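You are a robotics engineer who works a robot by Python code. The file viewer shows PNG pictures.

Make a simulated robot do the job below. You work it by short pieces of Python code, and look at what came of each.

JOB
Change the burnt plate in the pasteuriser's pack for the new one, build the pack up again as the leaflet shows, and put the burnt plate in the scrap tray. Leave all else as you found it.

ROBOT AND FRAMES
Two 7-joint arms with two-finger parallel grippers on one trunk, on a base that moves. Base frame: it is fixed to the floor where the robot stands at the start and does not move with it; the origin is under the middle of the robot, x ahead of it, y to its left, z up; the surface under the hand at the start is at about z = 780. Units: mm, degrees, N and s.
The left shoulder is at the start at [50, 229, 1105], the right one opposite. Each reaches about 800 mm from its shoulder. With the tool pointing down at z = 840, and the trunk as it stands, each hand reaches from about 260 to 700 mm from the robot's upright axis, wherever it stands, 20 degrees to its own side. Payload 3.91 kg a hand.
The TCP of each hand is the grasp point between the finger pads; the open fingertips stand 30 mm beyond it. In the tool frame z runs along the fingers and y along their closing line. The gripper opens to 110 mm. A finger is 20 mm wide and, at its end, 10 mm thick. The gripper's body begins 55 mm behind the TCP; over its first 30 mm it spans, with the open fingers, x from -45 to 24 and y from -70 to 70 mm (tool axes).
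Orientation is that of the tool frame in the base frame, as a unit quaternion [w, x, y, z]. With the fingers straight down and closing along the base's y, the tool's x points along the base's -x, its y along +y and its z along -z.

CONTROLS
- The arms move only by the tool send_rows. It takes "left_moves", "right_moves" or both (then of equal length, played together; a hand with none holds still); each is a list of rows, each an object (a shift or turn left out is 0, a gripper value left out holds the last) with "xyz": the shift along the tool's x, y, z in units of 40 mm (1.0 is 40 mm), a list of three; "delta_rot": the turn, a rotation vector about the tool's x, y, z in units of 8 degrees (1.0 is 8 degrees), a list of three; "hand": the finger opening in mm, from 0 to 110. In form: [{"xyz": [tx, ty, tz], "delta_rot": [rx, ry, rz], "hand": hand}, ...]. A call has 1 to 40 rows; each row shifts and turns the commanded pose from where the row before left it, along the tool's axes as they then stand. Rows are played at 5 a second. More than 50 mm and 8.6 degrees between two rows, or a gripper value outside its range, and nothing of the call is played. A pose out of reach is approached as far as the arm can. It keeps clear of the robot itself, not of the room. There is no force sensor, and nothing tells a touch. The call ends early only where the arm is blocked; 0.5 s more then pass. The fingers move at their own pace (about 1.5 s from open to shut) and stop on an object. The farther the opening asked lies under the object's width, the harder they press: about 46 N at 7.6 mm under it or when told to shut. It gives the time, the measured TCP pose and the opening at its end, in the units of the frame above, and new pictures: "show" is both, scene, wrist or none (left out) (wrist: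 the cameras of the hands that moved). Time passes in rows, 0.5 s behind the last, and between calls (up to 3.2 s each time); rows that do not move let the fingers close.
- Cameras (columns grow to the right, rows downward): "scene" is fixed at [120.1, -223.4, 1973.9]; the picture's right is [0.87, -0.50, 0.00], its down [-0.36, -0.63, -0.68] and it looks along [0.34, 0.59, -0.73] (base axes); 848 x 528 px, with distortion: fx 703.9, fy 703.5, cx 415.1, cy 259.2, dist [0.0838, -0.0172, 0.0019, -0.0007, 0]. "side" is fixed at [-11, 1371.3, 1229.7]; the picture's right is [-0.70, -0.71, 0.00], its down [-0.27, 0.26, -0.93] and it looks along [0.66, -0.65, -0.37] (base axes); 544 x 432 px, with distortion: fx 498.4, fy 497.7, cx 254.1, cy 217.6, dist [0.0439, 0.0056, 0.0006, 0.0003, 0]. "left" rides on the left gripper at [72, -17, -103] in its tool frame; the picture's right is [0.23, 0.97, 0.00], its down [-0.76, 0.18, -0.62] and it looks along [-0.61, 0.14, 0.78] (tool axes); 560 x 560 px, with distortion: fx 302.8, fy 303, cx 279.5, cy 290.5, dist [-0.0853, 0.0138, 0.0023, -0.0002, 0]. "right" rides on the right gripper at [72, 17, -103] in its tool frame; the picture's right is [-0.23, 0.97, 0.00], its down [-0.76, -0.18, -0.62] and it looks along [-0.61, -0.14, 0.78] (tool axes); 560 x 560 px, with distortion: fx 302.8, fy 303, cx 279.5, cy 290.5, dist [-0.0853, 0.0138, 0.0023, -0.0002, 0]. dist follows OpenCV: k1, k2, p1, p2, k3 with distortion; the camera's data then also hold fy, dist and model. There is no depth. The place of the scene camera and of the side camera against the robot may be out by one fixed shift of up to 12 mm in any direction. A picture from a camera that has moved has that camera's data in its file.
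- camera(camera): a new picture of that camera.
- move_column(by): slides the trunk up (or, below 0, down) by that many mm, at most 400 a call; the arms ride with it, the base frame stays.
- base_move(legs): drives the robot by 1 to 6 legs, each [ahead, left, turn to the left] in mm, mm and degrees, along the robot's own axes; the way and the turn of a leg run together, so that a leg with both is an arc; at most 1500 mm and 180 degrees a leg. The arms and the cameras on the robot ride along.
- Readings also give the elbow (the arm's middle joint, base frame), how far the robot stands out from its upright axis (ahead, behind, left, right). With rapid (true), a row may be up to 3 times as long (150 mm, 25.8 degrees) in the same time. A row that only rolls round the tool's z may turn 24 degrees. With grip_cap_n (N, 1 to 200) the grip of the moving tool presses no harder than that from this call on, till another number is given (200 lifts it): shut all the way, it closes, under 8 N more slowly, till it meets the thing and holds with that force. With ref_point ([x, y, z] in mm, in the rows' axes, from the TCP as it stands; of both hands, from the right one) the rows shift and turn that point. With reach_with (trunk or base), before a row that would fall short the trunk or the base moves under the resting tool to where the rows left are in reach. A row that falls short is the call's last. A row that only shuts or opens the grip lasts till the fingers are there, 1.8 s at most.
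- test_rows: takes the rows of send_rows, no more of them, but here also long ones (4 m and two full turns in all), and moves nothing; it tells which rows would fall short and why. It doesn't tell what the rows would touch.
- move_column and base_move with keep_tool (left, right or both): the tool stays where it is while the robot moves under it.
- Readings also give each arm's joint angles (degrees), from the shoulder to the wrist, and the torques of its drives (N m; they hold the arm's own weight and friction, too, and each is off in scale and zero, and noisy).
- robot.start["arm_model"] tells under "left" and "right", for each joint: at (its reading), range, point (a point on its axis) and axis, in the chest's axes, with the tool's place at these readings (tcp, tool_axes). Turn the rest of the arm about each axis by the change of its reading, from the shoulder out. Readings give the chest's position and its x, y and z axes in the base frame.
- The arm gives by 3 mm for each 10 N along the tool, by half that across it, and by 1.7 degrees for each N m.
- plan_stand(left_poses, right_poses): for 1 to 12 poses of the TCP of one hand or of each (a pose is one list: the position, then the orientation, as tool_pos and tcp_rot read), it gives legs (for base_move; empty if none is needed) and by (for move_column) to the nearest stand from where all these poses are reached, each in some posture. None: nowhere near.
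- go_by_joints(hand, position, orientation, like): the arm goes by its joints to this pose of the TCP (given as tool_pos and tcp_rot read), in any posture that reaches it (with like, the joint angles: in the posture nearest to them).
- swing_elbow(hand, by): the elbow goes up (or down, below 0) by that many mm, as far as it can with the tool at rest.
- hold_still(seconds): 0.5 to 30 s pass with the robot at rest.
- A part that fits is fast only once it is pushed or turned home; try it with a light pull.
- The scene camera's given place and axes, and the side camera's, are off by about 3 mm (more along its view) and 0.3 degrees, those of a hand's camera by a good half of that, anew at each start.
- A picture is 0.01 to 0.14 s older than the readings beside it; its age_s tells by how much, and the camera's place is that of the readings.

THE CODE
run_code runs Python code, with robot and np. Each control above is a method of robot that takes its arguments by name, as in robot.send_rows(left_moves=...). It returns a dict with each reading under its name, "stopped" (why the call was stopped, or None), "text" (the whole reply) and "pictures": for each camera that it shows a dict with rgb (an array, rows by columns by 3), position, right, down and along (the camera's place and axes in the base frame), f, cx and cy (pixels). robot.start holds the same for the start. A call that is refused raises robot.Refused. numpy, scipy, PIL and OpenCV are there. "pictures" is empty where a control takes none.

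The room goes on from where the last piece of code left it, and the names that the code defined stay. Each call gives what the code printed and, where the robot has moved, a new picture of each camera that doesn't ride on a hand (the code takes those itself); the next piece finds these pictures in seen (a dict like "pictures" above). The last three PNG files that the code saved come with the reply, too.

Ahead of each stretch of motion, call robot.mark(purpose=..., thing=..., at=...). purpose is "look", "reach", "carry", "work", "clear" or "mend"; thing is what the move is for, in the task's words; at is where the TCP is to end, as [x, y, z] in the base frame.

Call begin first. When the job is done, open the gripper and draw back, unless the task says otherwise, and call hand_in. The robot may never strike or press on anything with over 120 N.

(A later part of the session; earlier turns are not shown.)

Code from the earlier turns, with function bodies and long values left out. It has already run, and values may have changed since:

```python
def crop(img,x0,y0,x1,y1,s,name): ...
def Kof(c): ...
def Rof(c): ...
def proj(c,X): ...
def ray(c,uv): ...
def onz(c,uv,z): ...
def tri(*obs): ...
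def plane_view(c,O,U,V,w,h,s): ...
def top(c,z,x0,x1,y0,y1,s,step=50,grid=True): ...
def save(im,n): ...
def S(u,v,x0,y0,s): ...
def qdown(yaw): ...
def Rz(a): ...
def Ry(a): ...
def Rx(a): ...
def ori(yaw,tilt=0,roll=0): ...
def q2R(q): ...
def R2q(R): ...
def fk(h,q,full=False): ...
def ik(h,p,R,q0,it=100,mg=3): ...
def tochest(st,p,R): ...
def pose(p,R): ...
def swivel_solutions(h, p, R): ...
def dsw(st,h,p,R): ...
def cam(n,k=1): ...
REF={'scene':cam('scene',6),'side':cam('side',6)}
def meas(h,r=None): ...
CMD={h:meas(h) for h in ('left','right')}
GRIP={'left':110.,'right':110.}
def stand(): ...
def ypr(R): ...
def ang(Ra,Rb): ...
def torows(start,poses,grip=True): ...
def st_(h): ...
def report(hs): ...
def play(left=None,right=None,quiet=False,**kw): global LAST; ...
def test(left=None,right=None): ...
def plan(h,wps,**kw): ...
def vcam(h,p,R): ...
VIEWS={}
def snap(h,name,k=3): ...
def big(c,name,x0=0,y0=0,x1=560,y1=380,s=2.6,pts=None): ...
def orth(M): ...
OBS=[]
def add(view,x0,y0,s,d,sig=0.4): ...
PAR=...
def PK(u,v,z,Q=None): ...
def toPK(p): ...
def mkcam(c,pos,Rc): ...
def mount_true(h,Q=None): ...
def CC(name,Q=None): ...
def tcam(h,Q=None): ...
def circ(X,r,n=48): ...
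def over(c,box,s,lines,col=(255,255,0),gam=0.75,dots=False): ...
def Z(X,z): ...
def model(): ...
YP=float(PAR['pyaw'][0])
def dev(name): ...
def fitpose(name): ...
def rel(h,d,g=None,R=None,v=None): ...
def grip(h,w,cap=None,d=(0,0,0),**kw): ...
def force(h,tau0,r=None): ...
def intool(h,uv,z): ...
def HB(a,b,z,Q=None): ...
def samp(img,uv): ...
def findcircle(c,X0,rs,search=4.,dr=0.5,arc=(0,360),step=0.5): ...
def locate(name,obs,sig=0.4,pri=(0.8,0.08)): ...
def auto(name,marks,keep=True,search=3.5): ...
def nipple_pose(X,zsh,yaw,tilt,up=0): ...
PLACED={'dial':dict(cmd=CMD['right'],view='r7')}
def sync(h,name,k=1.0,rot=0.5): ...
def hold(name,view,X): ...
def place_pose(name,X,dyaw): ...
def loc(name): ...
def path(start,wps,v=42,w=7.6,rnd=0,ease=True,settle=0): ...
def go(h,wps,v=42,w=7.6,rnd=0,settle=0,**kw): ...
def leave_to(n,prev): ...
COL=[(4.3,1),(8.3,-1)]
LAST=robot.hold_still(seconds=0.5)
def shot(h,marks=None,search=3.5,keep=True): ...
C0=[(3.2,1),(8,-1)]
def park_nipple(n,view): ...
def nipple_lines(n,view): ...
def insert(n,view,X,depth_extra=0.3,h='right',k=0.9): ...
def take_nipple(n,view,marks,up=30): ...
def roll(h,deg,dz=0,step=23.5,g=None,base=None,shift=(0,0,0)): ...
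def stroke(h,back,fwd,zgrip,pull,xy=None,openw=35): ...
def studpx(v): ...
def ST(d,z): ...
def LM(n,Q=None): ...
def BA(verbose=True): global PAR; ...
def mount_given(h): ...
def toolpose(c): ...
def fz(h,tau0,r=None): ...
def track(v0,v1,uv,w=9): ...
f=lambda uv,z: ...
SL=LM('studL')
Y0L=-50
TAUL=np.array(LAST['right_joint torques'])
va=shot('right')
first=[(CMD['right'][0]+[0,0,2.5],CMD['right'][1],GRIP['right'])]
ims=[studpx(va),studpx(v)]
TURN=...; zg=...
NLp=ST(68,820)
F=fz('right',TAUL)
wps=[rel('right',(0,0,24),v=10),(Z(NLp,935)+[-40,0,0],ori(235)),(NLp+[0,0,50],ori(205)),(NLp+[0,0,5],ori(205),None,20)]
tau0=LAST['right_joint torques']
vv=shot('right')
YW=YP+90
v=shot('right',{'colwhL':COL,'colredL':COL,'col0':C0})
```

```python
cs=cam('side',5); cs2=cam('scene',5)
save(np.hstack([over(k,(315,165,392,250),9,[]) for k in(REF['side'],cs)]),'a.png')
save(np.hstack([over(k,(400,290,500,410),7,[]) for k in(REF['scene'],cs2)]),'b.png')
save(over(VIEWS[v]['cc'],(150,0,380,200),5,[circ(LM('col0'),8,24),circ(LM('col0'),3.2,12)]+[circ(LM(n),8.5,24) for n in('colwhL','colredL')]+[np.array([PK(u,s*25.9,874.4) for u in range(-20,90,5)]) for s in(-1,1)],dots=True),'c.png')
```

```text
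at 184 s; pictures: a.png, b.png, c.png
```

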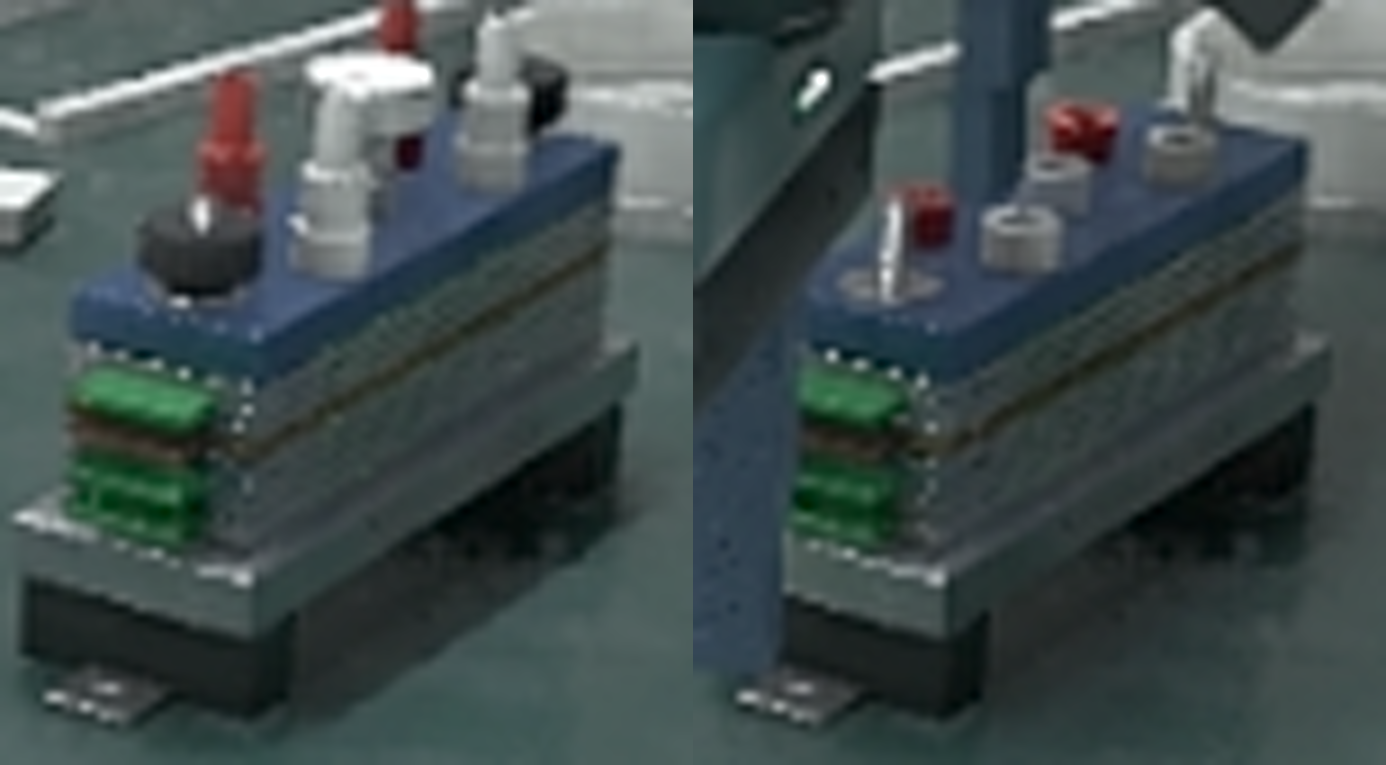

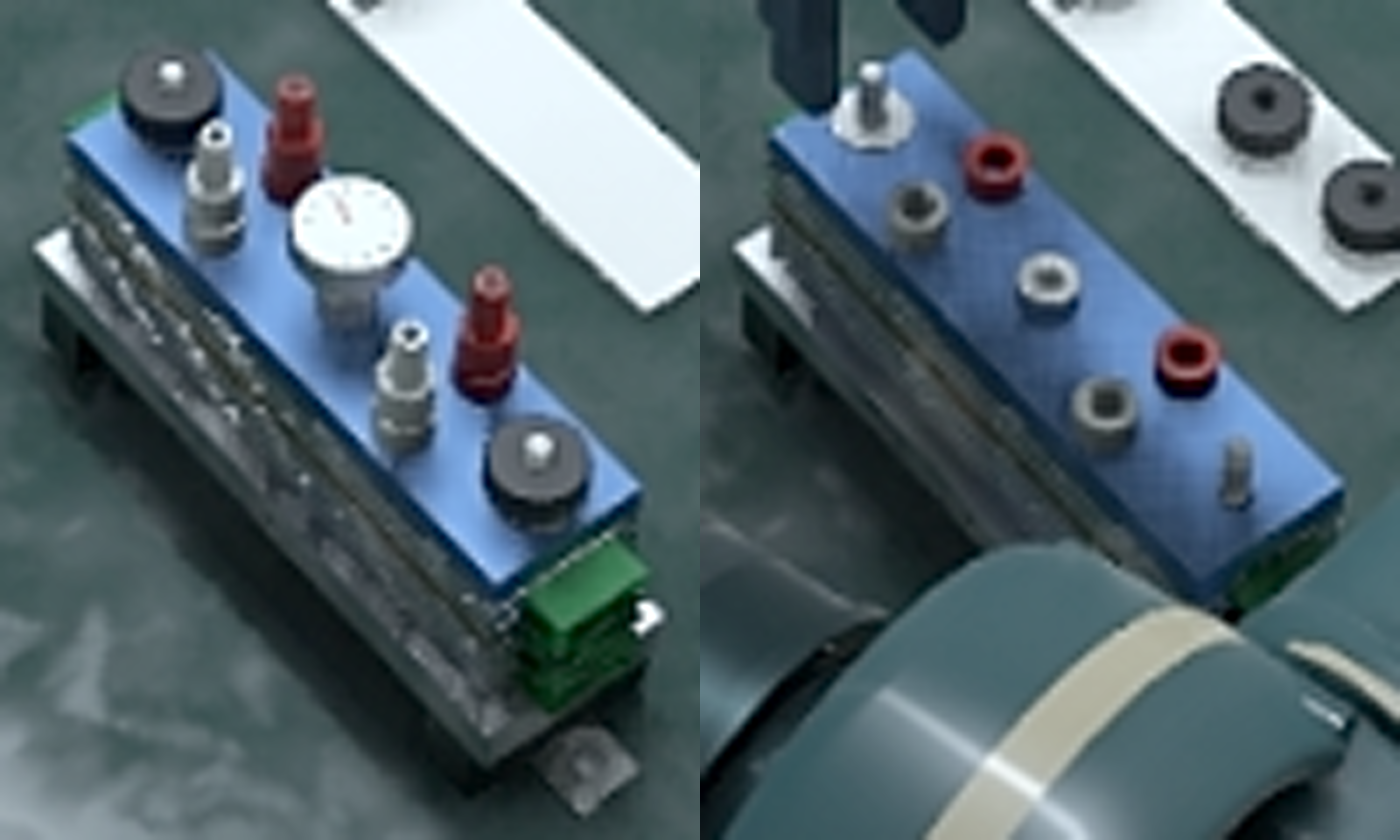

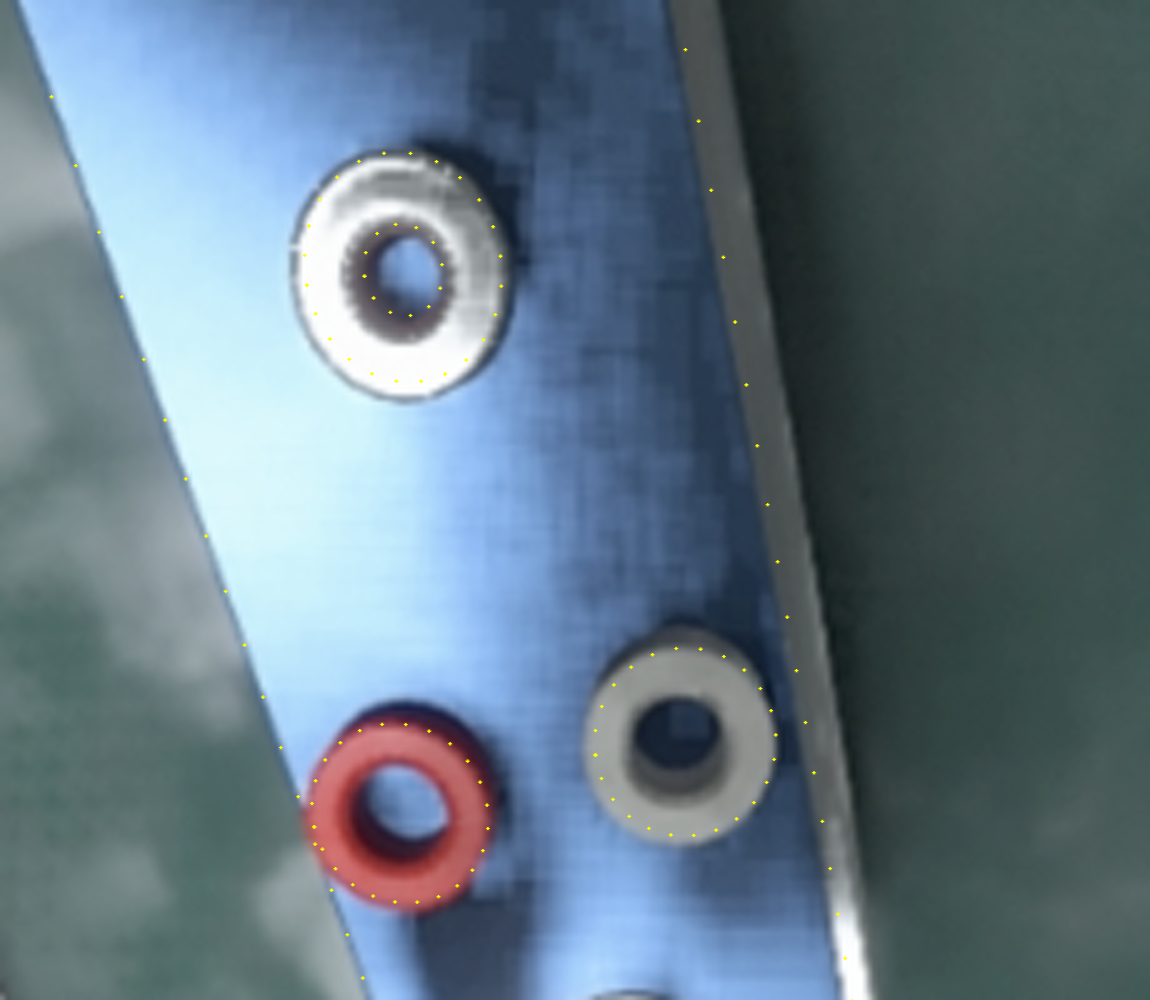

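```python
c=VIEWS[v]['cc']
for n in('colwhL','colredL','col0'):
    best=max(((findcircle(c,LM(n),[(r_,0)],1.5,dr=0.35)[1],r_) for r_ in np.arange(8,9.8,0.2))); best2=max(((findcircle(c,LM(n),[(r_,1)],1.5,dr=0.35)[1],r_) for r_ in np.arange(3.4,5.4,0.2))); print(n,best,best2)
c=CC('r24')
for n in('colwhL','colredL','col0','colwhR'):
    best=max(((findcircle(c,LM(n),[(r_,0)],1.5,dr=0.35)[1],r_) for r_ in np.arange(8,9.8,0.2))); best2=max(((findcircle(c,LM(n),[(r_,1)],1.5,dr=0.35)[1],r_) for r_ in np.arange(3.4,5.4,0.2))); print(n,best,best2)
c=CC('r21'); print(max(((findcircle(c,LM('h2'),[(r_,1)],1.5,dr=0.35)[1],r_) for r_ in np.arange(4,6,0.1))))
c=CC('r2'); print(max(((findcircle(c,LM('whR'),[(r_,1)],1.5,dr=0.35)[1],r_) for r_ in np.arange(2,4,0.1))))
```

```text
colwhL (1.9839109182357788, np.float64(8.999999999999996)) (2.045919179916382, np.float64(4.600000000000001))
colredL (1.9346386194229126, np.float64(8.799999999999997)) (1.5643030405044556, np.float64(5.400000000000002))
col0 (2.4147889614105225, np.float64(8.399999999999999)) (2.6076772212982178, np.float64(4.4))
colwhL (1.527071475982666, np.float64(9.199999999999996)) (2.406747341156006, np.float64(4.4))
colredL (1.6453808546066284, np.float64(8.999999999999996)) (2.0228137969970703, np.float64(4.600000000000001))
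col0 (1.430841326713562, np.float64(8.399999999999999)) (1.889966607093811, np.float64(3.8000000000000003))
colwhR (1.5717445611953735, np.float64(8.999999999999996)) (1.7702422142028809, np.float64(4.800000000000001))
(2.8652875423431396, np.float64(5.099999999999996))
(2.8917789459228516, np.float64(2.8000000000000007))
at 184 s; pictures: none, as the robot has not moved
```

```python
COL=[(4.55,1),(9.0,0)]; C0=[(4.2,1),(8.5,0)]; TIP=[(2.8,1)]
ccs={}
for i,o in enumerate(OBS):
    if o[1][:3]=='col' and o[0] not in('r5','r8','r41','r42','r49'):
        if o[0] not in ccs: ccs[o[0]]=CC(o[0])
        c=ccs[o[0]]; X0=onz(c,o[2],LM(o[1])[2]); X,s=findcircle(c,X0,C0 if o[1]=='col0' else COL,1.5,dr=0.4)
        OBS[i]=(o[0],o[1],proj(c,X)[0],0.6 if o[1]=='col0' else 0.4)
add(v,200,100,6,dict(studL=(463,824)),0.4)
MG={h:mount_given(h) for h in('left','right')}; BA(); SR=LM('studR'); SL=LM('studL'); p,R=loc(v)
```

```text
{'px': ([588.53], [0.19]), 'py': ([459.02], [0.18]), 'pyaw': ([6.93], [0.06]), 'su': ([80.18], [0.16]), 'sz': ([898.22], [0.55]), 'nu': ([42.05], [0.08]), 'nv': ([14.04], [0.04]), 'nz': ([918.35], [0.53]), 'dz': ([911.19], [0.62]), 'cu': ([94.96], [0.18]), 'cv': ([25.86], [0.08]), 'cz': ([874.5], [0.55]), 'hx': ([824.62], [0.35]), 'hy': ([317.05], [0.25]), 'hyaw': ([20.04], [0.08]), 'hp': ([52.21], [0.16]), 'hz': ([794.42], [0.7]), 'fin': ([9.57, 0.88, 30.07], [0.12, 0.16, 0.53]), 'right': ([1.15, 0.88, 0.51, -0.02, -0.06, 0.07], [0.22, 0.19, 0.53, 0.05, 0.06, 0.06]), 'left': ([0.65, 0.71, -1.14, -0.03, 0.01, 0.14], [0.55, 0.59, 0.72, 0.18, 0.19, 0.16]), 'scene': ([-2.58, 0.14, 1.28, 0.17, -0.05, 0.04], [2.47, 3.2, 3.02, 0.14, 0.11, 0.09]), 'side': ([-3.19, -1.89, 4.58, -0.05, -0.13, -0.03], [3.04, 4.31, 3.19, 0.17, 0.16, 0.14]), 'LsNL': ([677.89, 687.11,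 782.58], [0.48, 0.71, 1.25]), 'LsFL': ([727.14, 692.51, 783.48], [0.78, 0.76, 1.48]), 'LsNR': ([703.72, 467.99, 783.7], [0.33, 0.29, 0.75]), 'LsFR': ([752.98, 473.89, 783.8], [0.34, 0.31, 0.79]), 'he': ([22.24], [0.23]), 'hw': ([18.14], [0.08]), 'tz': ([782.44], [0.8]), 'colz': ([885.3], [0.55]), 'col0z': ([885.16], [0.56])}
cost 137.11915163690236 867
[('r20', 'col0', [1.2, -0.2]), ('r30', 'cNR', [-1.3, 0.1]), ('r5', 'col0', [-0.4, 1.3]), ('r58', 'colredL', [0.8, -0.8]), ('r58', 'studL', [-1.0, 0.1]), ('r6', 'h1', [-0.4, 0.8]), ('scene', 'cNR', [-0.5, -0.8])]
r58 tool [577.71 539.02 934.73] [96.7   0.05  0.09] shift [-0.4   0.37 -1.25] -cmd [-1.12  0.43 -1.27] res px [0.2, 0.1, 0.8, -0.9, -0.1, 0.3, -1.0, 0.2]
at 184 s; pictures: none, as the robot has not moved
```

```python
sync('right',v,0.85)
Xw=findcircle(VIEWS[v]['cc'],Z(SL,877),[(11.9,-1)],2)[0]; print(Xw-SL)
tau0=LAST['right_joint torques']
go('right',[(Z(Xw,920),ori(YW),32),(Z(Xw,910),ori(YW),32),(Z(Xw,905.4),ori(YW),32,3)],v=10); F=fz('right',tau0); print('fz',F)
if F>-2.0:
    go('right',[rel('right',(0,0,-1.3))],v=2); F=fz('right',tau0); print('fz',F)
grip('right',0,22); print('fz',fz('right',tau0))
va=shot('right')
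WLp=ST(110,0)
robot.mark(purpose='carry',thing='the left washer',at=list(Z(WLp,818)))
if LAST['right_grip_width']>19:
    go('right',[rel('right',(0,0,10))],v=4); print('fz',fz('right',tau0))
vb=shot('right')
save(np.hstack([over(VIEWS[k],(220,190,340,300),6,[],gam=.7) for k in(va,vb)]),'a.png')
```

```text
[  0.2   -0.2  -21.22]
right t 185.2 pos [580.8 537.6 907.5] ypr [96.65  0.09  0.08] err [ 1.74 -0.81  2.1 ] [0.08, 0.09, -0.29] grip 32.3 
   q [81.1, 8.3, -84.1, 98.1, 82.0, -95.7, 16.1] tau [15.83, 0.08, 7.38, 1.93, 0.11, -0.04, -0.02] elb [677.6, 254.6, 1070.8]
fz 0.11242960624225207
right t 186.0 pos [579.3 537.3 906.2] ypr [96.73  0.16 -0.01] err [ 0.24 -1.11  2.1 ] [0.16, 0.01, -0.2] grip 32.3 
   q [81.0, 8.4, -84.2, 98.3, 81.8, -95.6, 16.3] tau [15.21, -0.78, 6.25, 0.78, 0.23, -0.16, -0.12] elb [677.6, 254.6, 1070.8]
fz -2.5956358838452163
right t 187.3 pos [579.9 537.7 906.5] ypr [96.73 -0.    0.  ] err [ 0.84 -0.71  2.4 ] [0.0, 0.0, -0.2] grip 23.0 
   q [81.0, 8.2, -84.2, 98.3, 81.8, -95.7, 16.4] tau [14.88, -0.21, 6.47, 1.28, 0.23, 0.02, -0.15] elb [677.6, 254.6, 1070.8]
fz -2.797480705156855
right t 188.4 pos [578.4 539.1 916.9] ypr [96.73 -0.08  0.09] err [-0.66  0.69  2.8 ] [-0.09, 0.08, -0.2] grip 21.5 
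   q [81.9, 8.0, -83.3, 98.1, 82.9, -96.7, 16.4] tau [17.23, -0.76, 7.6, 1.05, 0.13, -0.21, -0.05] elb [679.4, 254.1, 1073.5]
fz 2.6121920351677503
at 188 s; pictures: scene, side, a.png
```

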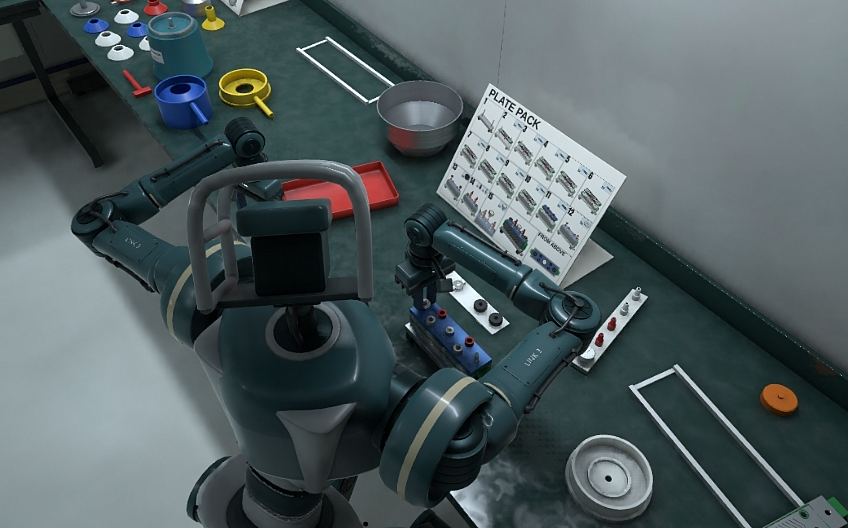

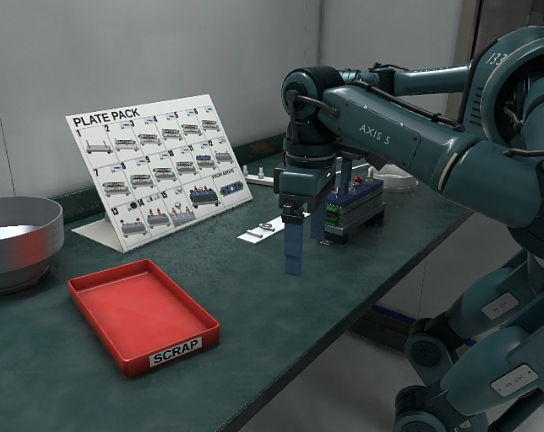

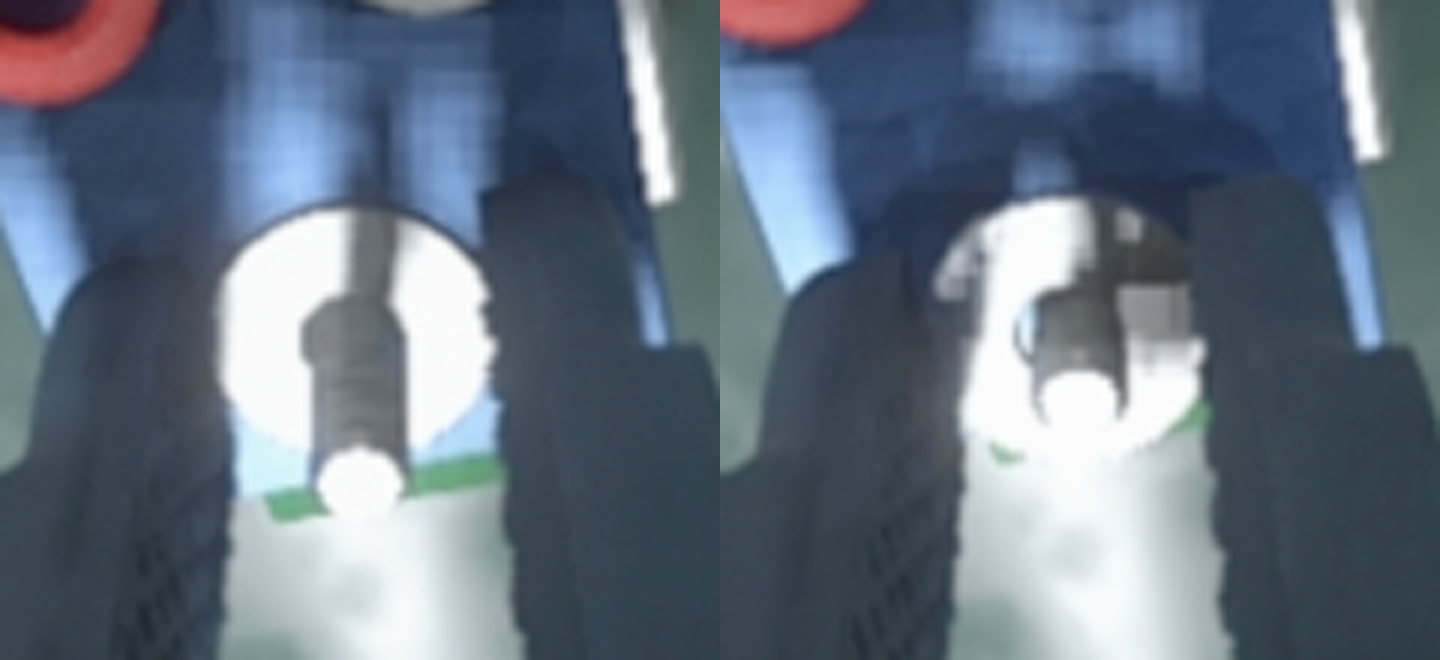

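```python
CMD['right']=(CMD['right'][0]+[0,0,2.2],CMD['right'][1])
A=(LM('sNR')+LM('sFR'))/2; B=(LM('sNL')+LM('sFL'))/2; WLp=ST(109,0)
go('right',[rel('right',(0,0,18),v=7),rel('right',(5,2,40),v=20),(Z(WLp,930)+[-30,-8,0],ori(YW)),(Z(WLp,870),None),(Z(WLp,824),None,None,20)],rnd=0.8)
v=shot('right'); dev(v); tau0=LAST['right_joint torques']
save(over(CC(v),(180,80,400,340),4,[],gam=1.2),'a.png')
```

```text
right t 191.3 pos [714.5 577.3 824.7] ypr [96.73 -0.16  0.01] err [-1.07 -1.89  0.7 ] [-0.16, -0.01, -0.2] grip 21.5 
   q [76.5, 2.0, -88.0, 61.0, 77.5, -85.0, -13.5] tau [19.7, -0.32, 6.47, 1.89, 0.18, -0.06, -0.08] elb [664.0, 284.5, 1045.7]
r61 campose [714.74 578.35 825.11] -cmd [-0.83 -0.84  1.11] [-0.18 -0.01 -0.03] | read-campose [-0.24 -1.05 -0.41] [ 0.02  0.   -0.18]
at 191 s; pictures: scene, side, a.png
```

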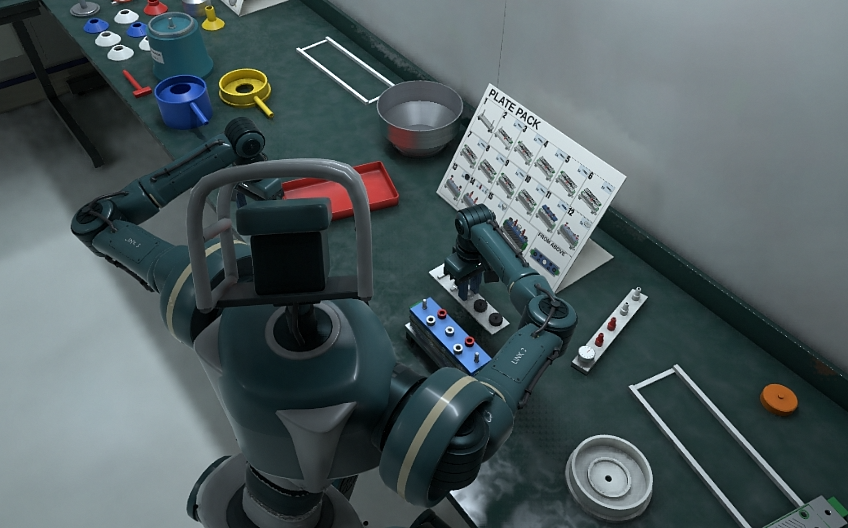

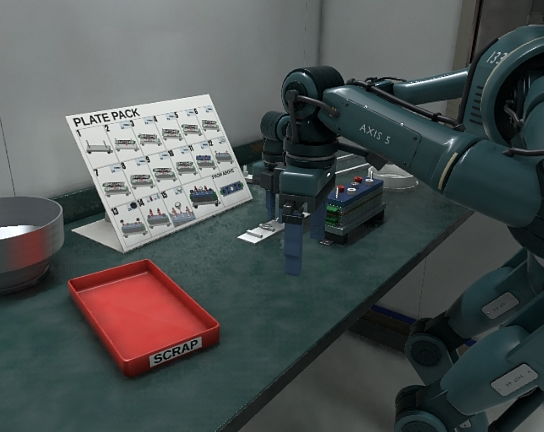

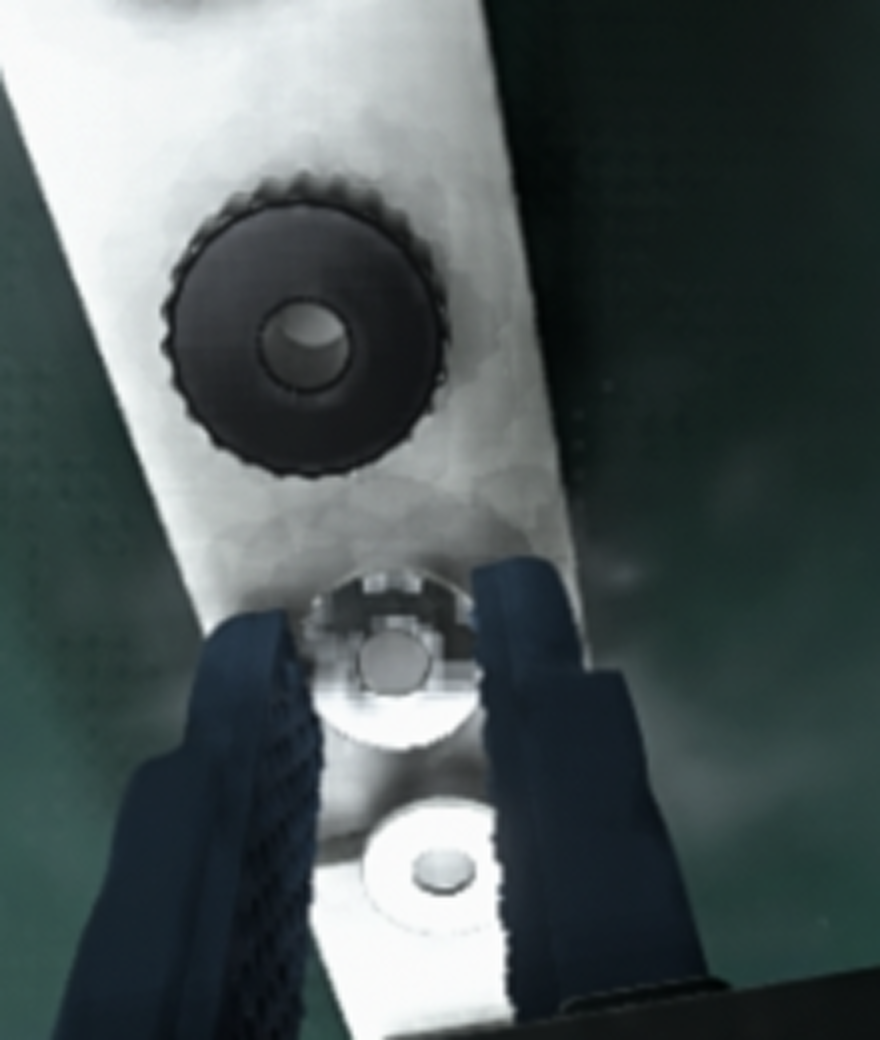

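```python
go('right',[rel('right',(0,0,-8.8))],v=3.5); print('fz',fz('right',tau0))
va=shot('right'); print(toolpose(VIEWS[va])[0])
PLACED['washL']=dict(cmd=CMD['right'],read=meas('right'),view=va)
robot.mark(purpose='clear',thing='the left washer',at=list(CMD['right'][0]))
grip('right',32,quiet=True)
vb=shot('right')
save(np.hstack([over(VIEWS[k],(220,170,340,300),5,[],gam=1) for k in(va,vb)]),'b.png')
YP=float(PAR['pyaw'][0]); RP=ori(YP+90)
robot.mark(purpose='reach',thing='the blue pressure plate',at=list(PK(0,0,896)))
go('right',[rel('right',(0,0,30),v=25),(Z(CMD['right'][0],935)+[-30,-25,0],RP,62),(PK(0,0,952)+[20,15,0],RP,64),(PK(0,0,930),RP,64,20)],rnd=0.8,settle=1)
v=shot('right',{'colwhR':COL,'colredR':COL,'col0':C0,'colwhL':COL,'colredL':COL},keep=False)
save(over(VIEWS[v]['cc'],(130,0,460,350),3.6,[circ(SL,3,12),circ(SR,3,12)]+[np.array([LM(n)]) for n in('cNR','cFR','cNL','cFL')],dots=True),'a.png')
```

```text
right t 192.4 pos [716.7 578.7 815.6] ypr [96.73 -0.08  0.09] err [ 1.13 -0.49  0.4 ] [-0.09, 0.08, -0.2] grip 21.5 
   q [75.6, 1.4, -88.3, 59.6, 76.9, -84.0, -14.2] tau [18.22, -1.53, 5.6, 1.83, 0.15, -0.06, -0.05] elb [660.5, 288.0, 1040.6]
fz -2.850668495774551
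[716.87 579.47 814.33]
right t 195.3 pos [589.2 458.  930.5] ypr [96.89 -0.01 -0.16] err [ 0.67 -1.02  0.5 ] [0.01, -0.16, -0.04] grip 64.1 
   q [82.7, 22.5, -80.8, 114.4, 86.4, -98.6, 18.2] tau [15.14, 0.65, 7.43, 0.35, 0.18, -0.09, -0.05] elb [695.1, 182.2, 1076.4]
  colwhR [ 1.3 -0.4  0. ] 4.68
  colredR [ 1.7 -0.3  0. ] 3.61
  col0 [ 1.5 -0.3  0. ] 4.4
  colwhL [1.4 0.  0. ] 4.8
  colredL [ 1.6 -0.1  0. ] 4.45
r64 tool [588.48 457.92 929.  ] [96.84  0.05 -0.06] shift [-1.08  0.19 -0.96] -cmd [-0.05 -1.1  -1.  ] res px [-0.3, 0.1, 0.3, -0.2, 0.1, 0.1, -0.1, -0.1, 0.1, -0.0]
at 195 s; pictures: scene, side, b.png, a.png
```

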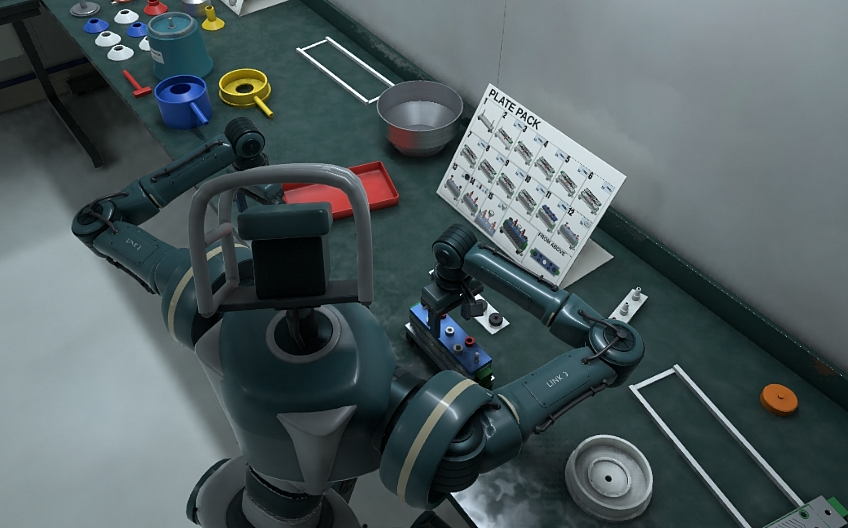

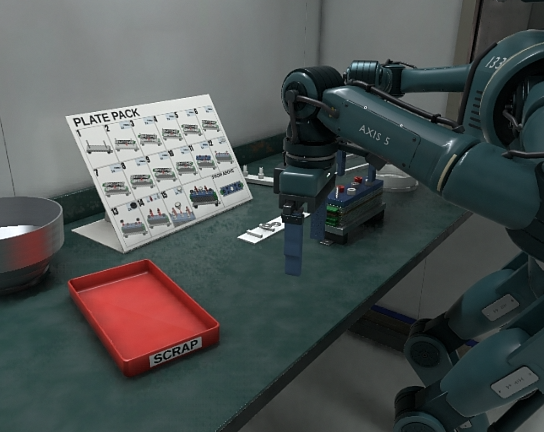

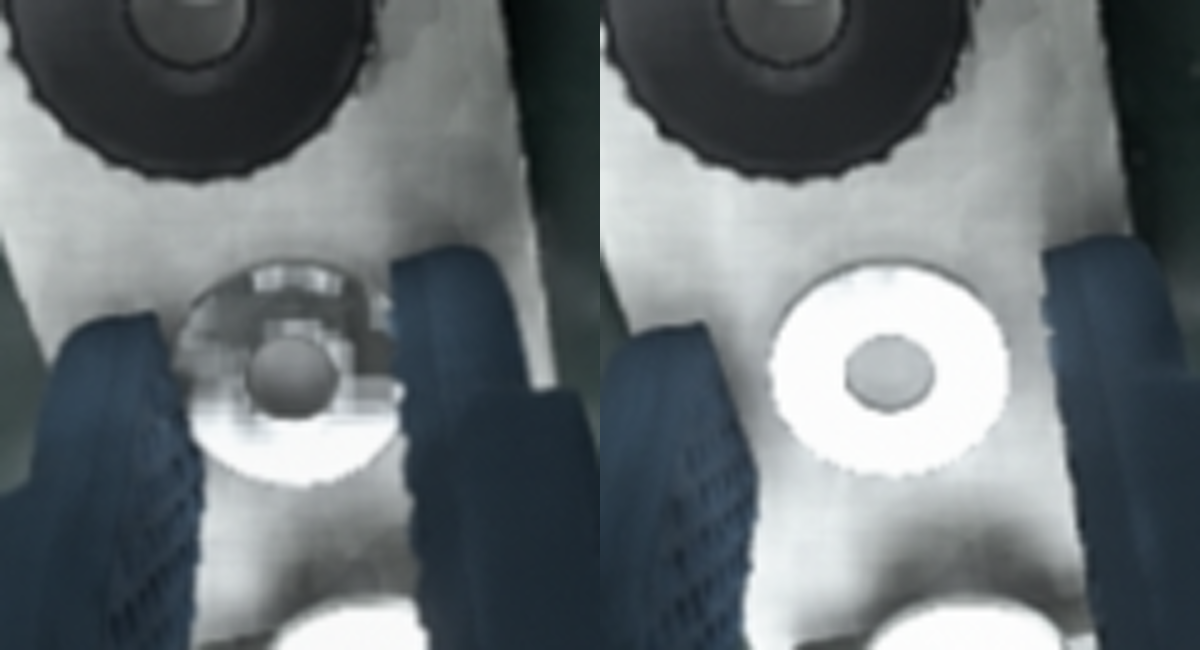

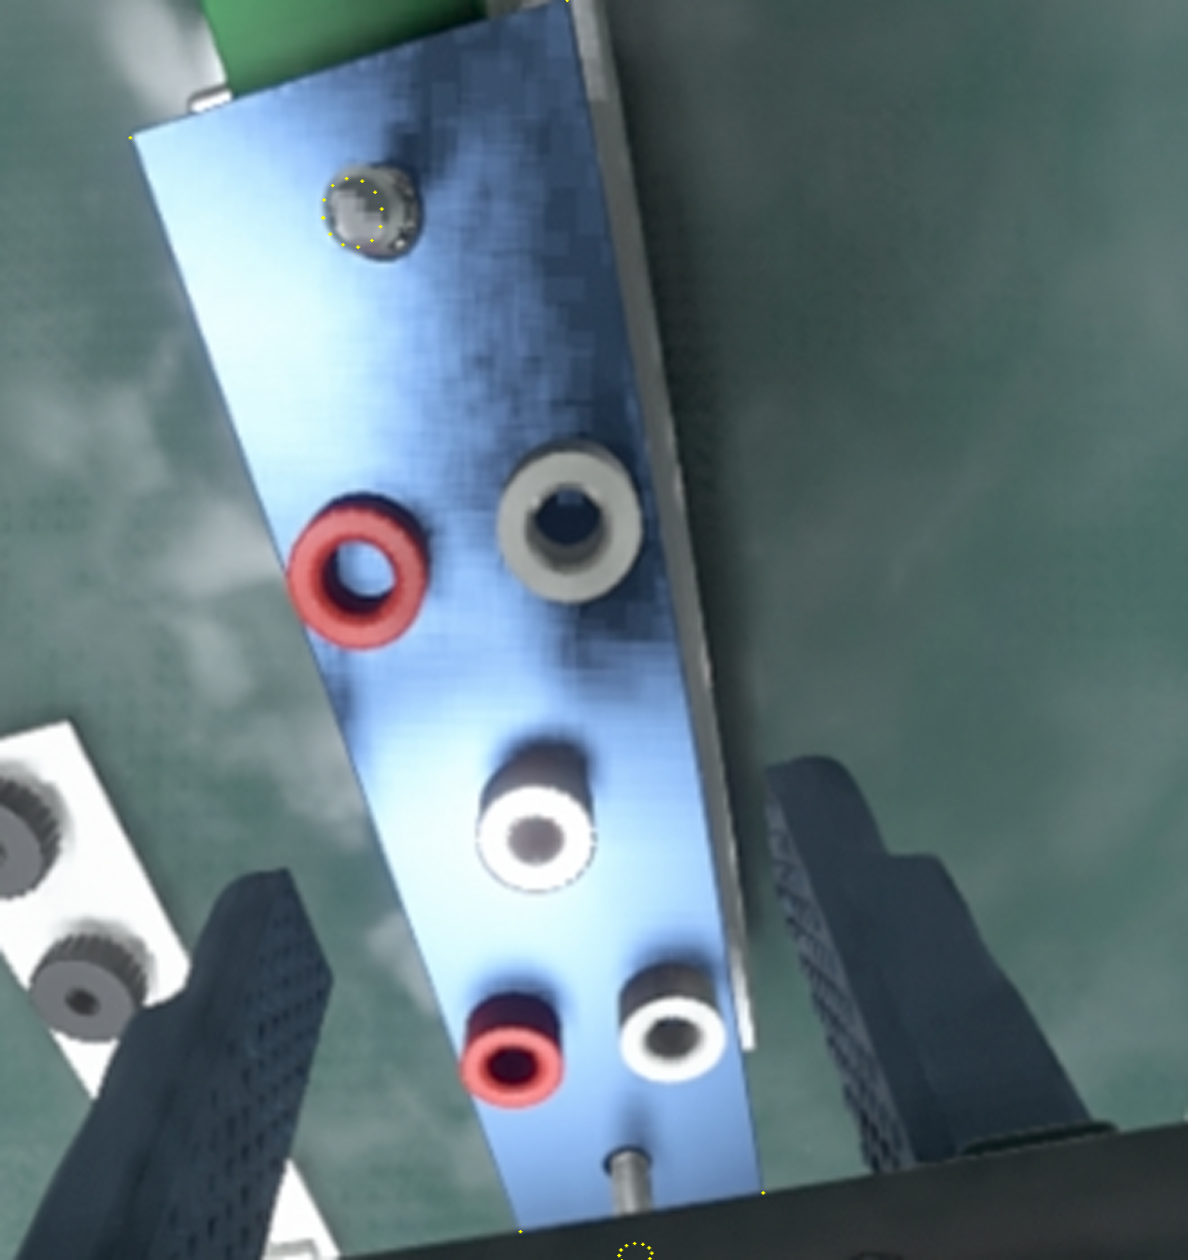

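```python
sync('right',v,0.85)
robot.mark(purpose='reach',thing='the blue pressure plate',at=list(PK(0,0,897)))
go('right',[(PK(0,0,915),RP,62),(PK(0,0,897),RP,62)],v=12,quiet=True)
TAUP=np.array(LAST['right_joint torques'])
grip('right',0,200)
vF=shot('right',{'colwhR':COL,'colredR':COL,'col0':C0},keep=False)
save(over(VIEWS[vF]['cc'],(100,0,460,350),3,[circ(SL,3,12),circ(SR,3,12)]+[np.array([LM(n)]) for n in('cNR','cFR','cNL','cFL')],dots=True),'a.png')
save(over(REF['scene'],(615,350,848,528),6,[]),'b.png')
save(over(REF['side'],(280,140,420,190),11,[]),'c.png')
```

```text
right t 197.6 pos [588.6 459.5 895.1] ypr [96.89 -0.07  0.25] err [ 0.07  0.48 -1.9 ] [-0.1, 0.24, -0.04] grip 51.2 
   q [79.2, 22.5, -83.8, 113.7, 81.9, -95.8, 17.2] tau [15.36, 0.12, 7.12, 1.04, 0.16, -0.12, -0.02] elb [693.8, 178.7, 1057.1]
  colwhR [1.6 0.2 0. ] 4.72
  colredR [2.2 0.5 0. ] 3.6
  col0 [1.9 0.6 0. ] 5.33
r65 tool [588.47 459.54 894.14] [96.87 -0.03  0.2 ] shift [-0.95  0.01 -0.98] -cmd [-0.07  0.52 -2.86] res px [-0.4, 0.3, 0.4, -0.5, 0.2, 0.1]
at 198 s; pictures: scene, side, a.png, b.png, c.png
```

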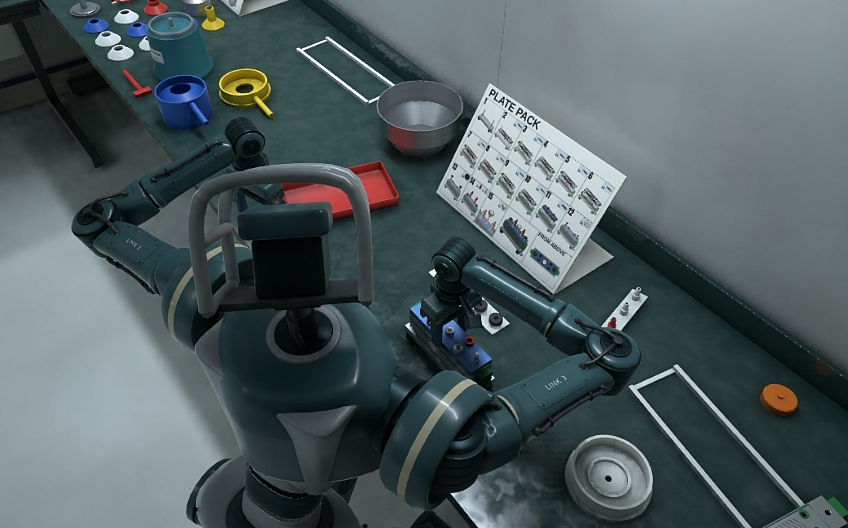

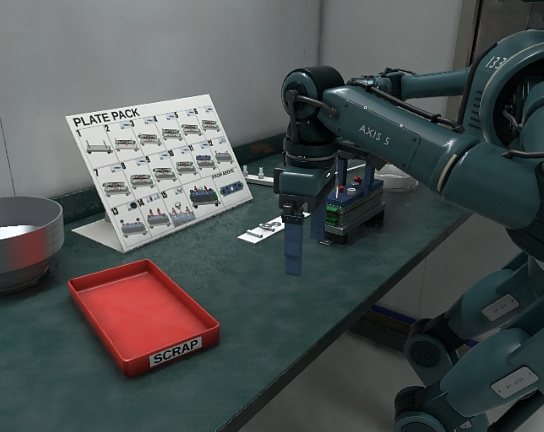

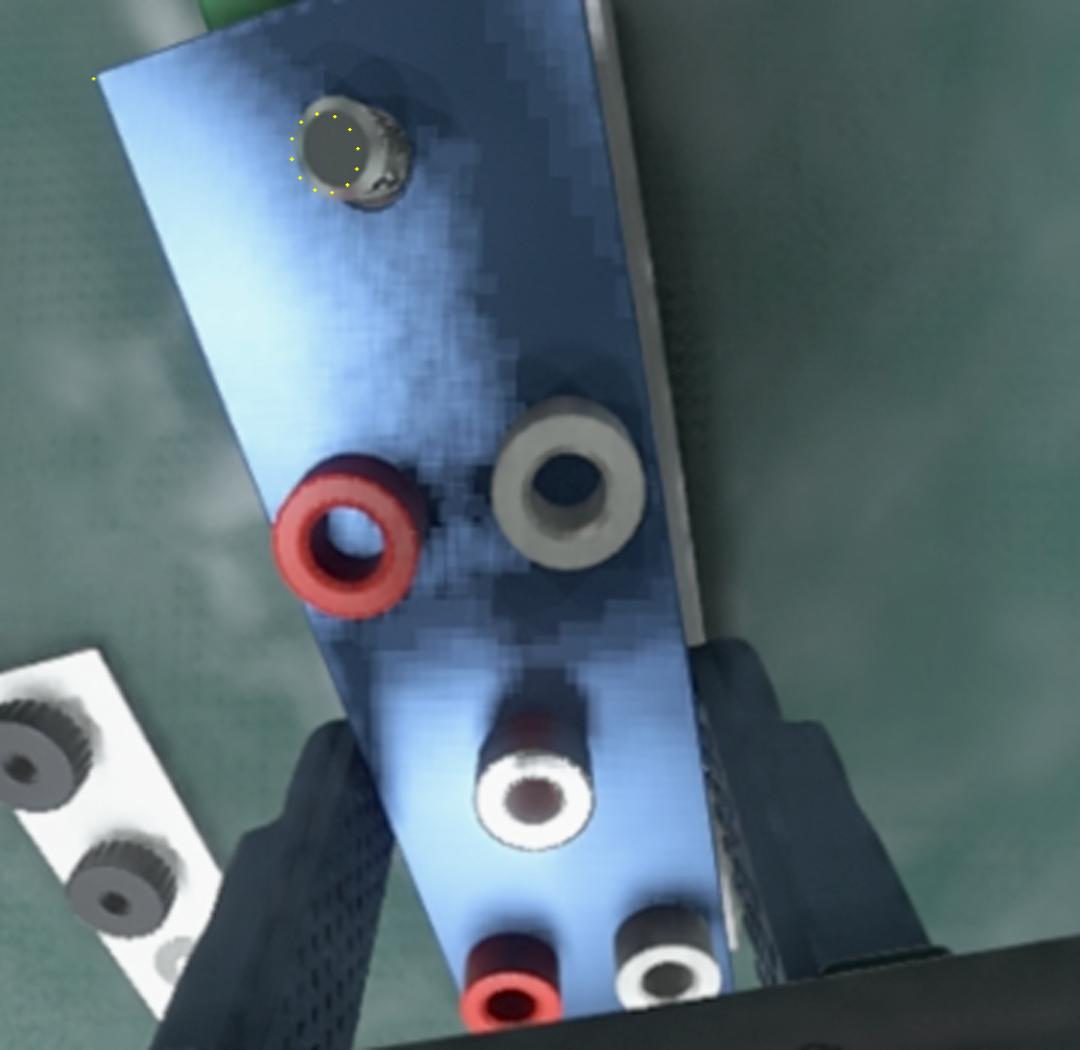

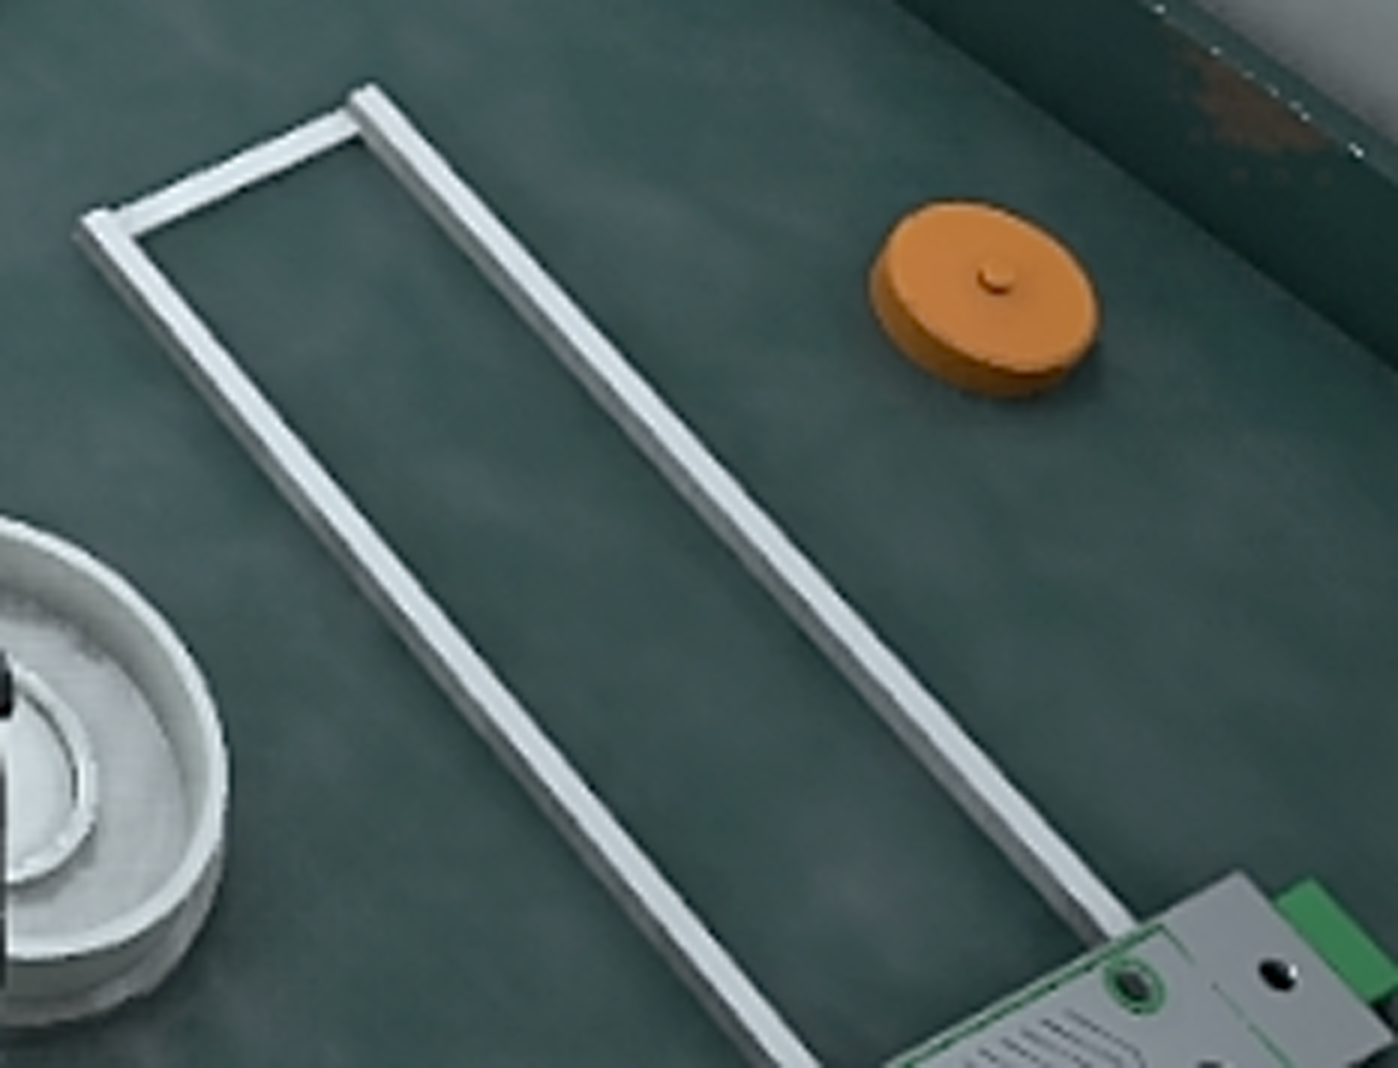

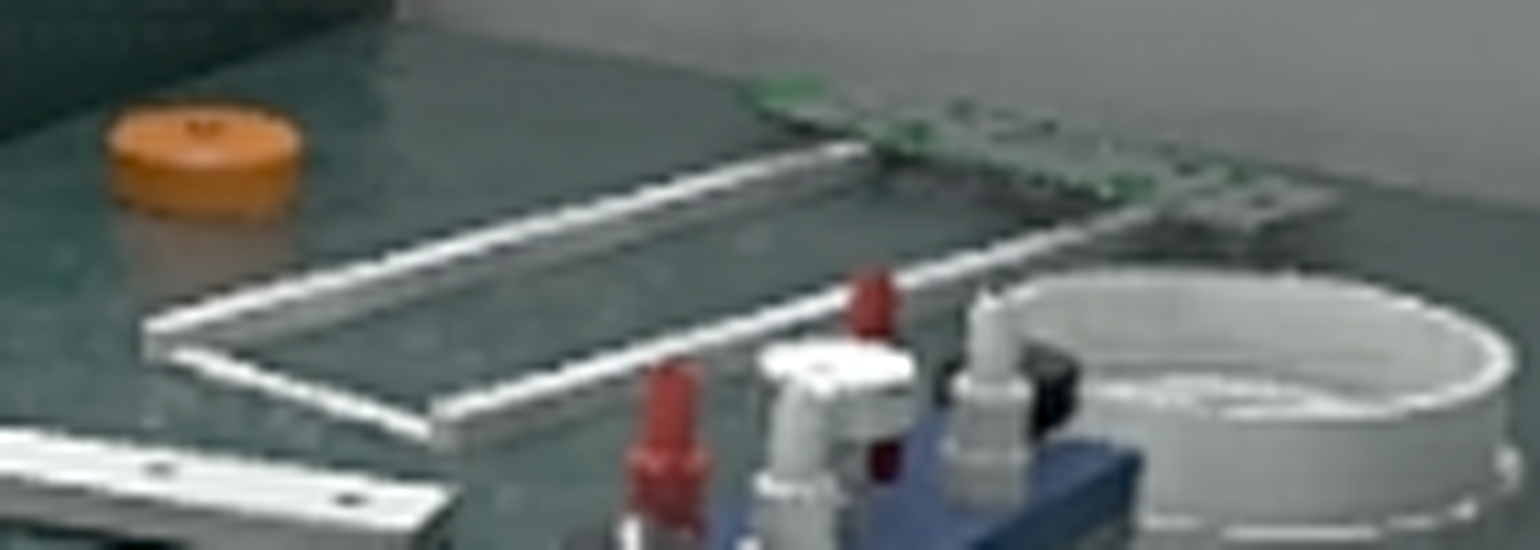

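```python
csc,csd=CC('scene'),CC('side')
rn=tri((csc,S(93,214,615,350,6)),(csd,S(445,412,280,140,11))); rf=tri((csc,S(362,88,615,350,6)),(csd,S(157,326,280,140,11))); print(rn,rf)
zr=(rn[0][2]+rf[0][2])/2
rn2=onz(csc,S(800,1066,615,350,6),zr); rf2=onz(csc,S(1122,932,615,350,6),zr); print(rn2,rf2)
print('new plate corner',onz(csc,S(1240,871,615,350,6),zr+4),onz(csc,S(1391,1040,615,350,6),zr+4),'hole',onz(csc,S(1278,975,615,350,6),zr+4),onz(csc,S(884,1066,615,350,6),zr+4))
robot.mark(purpose='carry',thing='the blue pressure plate',at=[915,190,826])
go('right',[rel('right',(0,0,10))],v=3.5); print('fz',fz('right',TAUP))
vb=shot('right'); cs=cam('side',4)
save(over(cs,(315,160,392,250),10,[]),'a.png'); save(np.hstack([over(VIEWS[k],(120,0,330,100),3,[]) for k in(vF,vb)]),'b.png')
```

```text
(array([864.39, 228.64, 789.96]), [0.2, 0.2]) (array([974.24, 222.08, 790.15]), [0.8, 0.8])
[844.58 -73.99 790.06] [952.87 -90.2  790.06]
new plate corner [993.59 -94.29 794.06] [ 988.2  -145.54  794.06] hole [ 977.13 -119.12  794.06] [862.12 -85.37 794.06]
right t 198.7 pos [588.2 459.1 904.8] ypr [96.9  -0.13  0.5 ] err [-0.33  0.08 -2.2 ] [-0.19, 0.48, -0.04] grip 51.2 
   q [80.1, 22.5, -82.7, 113.7, 83.5, -96.8, 17.3] tau [18.6, 0.63, 8.97, 0.35, -0.32, -0.33, -0.12] elb [696.1, 180.6, 1062.1]
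fz 7.6361517594356645
at 199 s; pictures: scene, side, a.png, b.png
```

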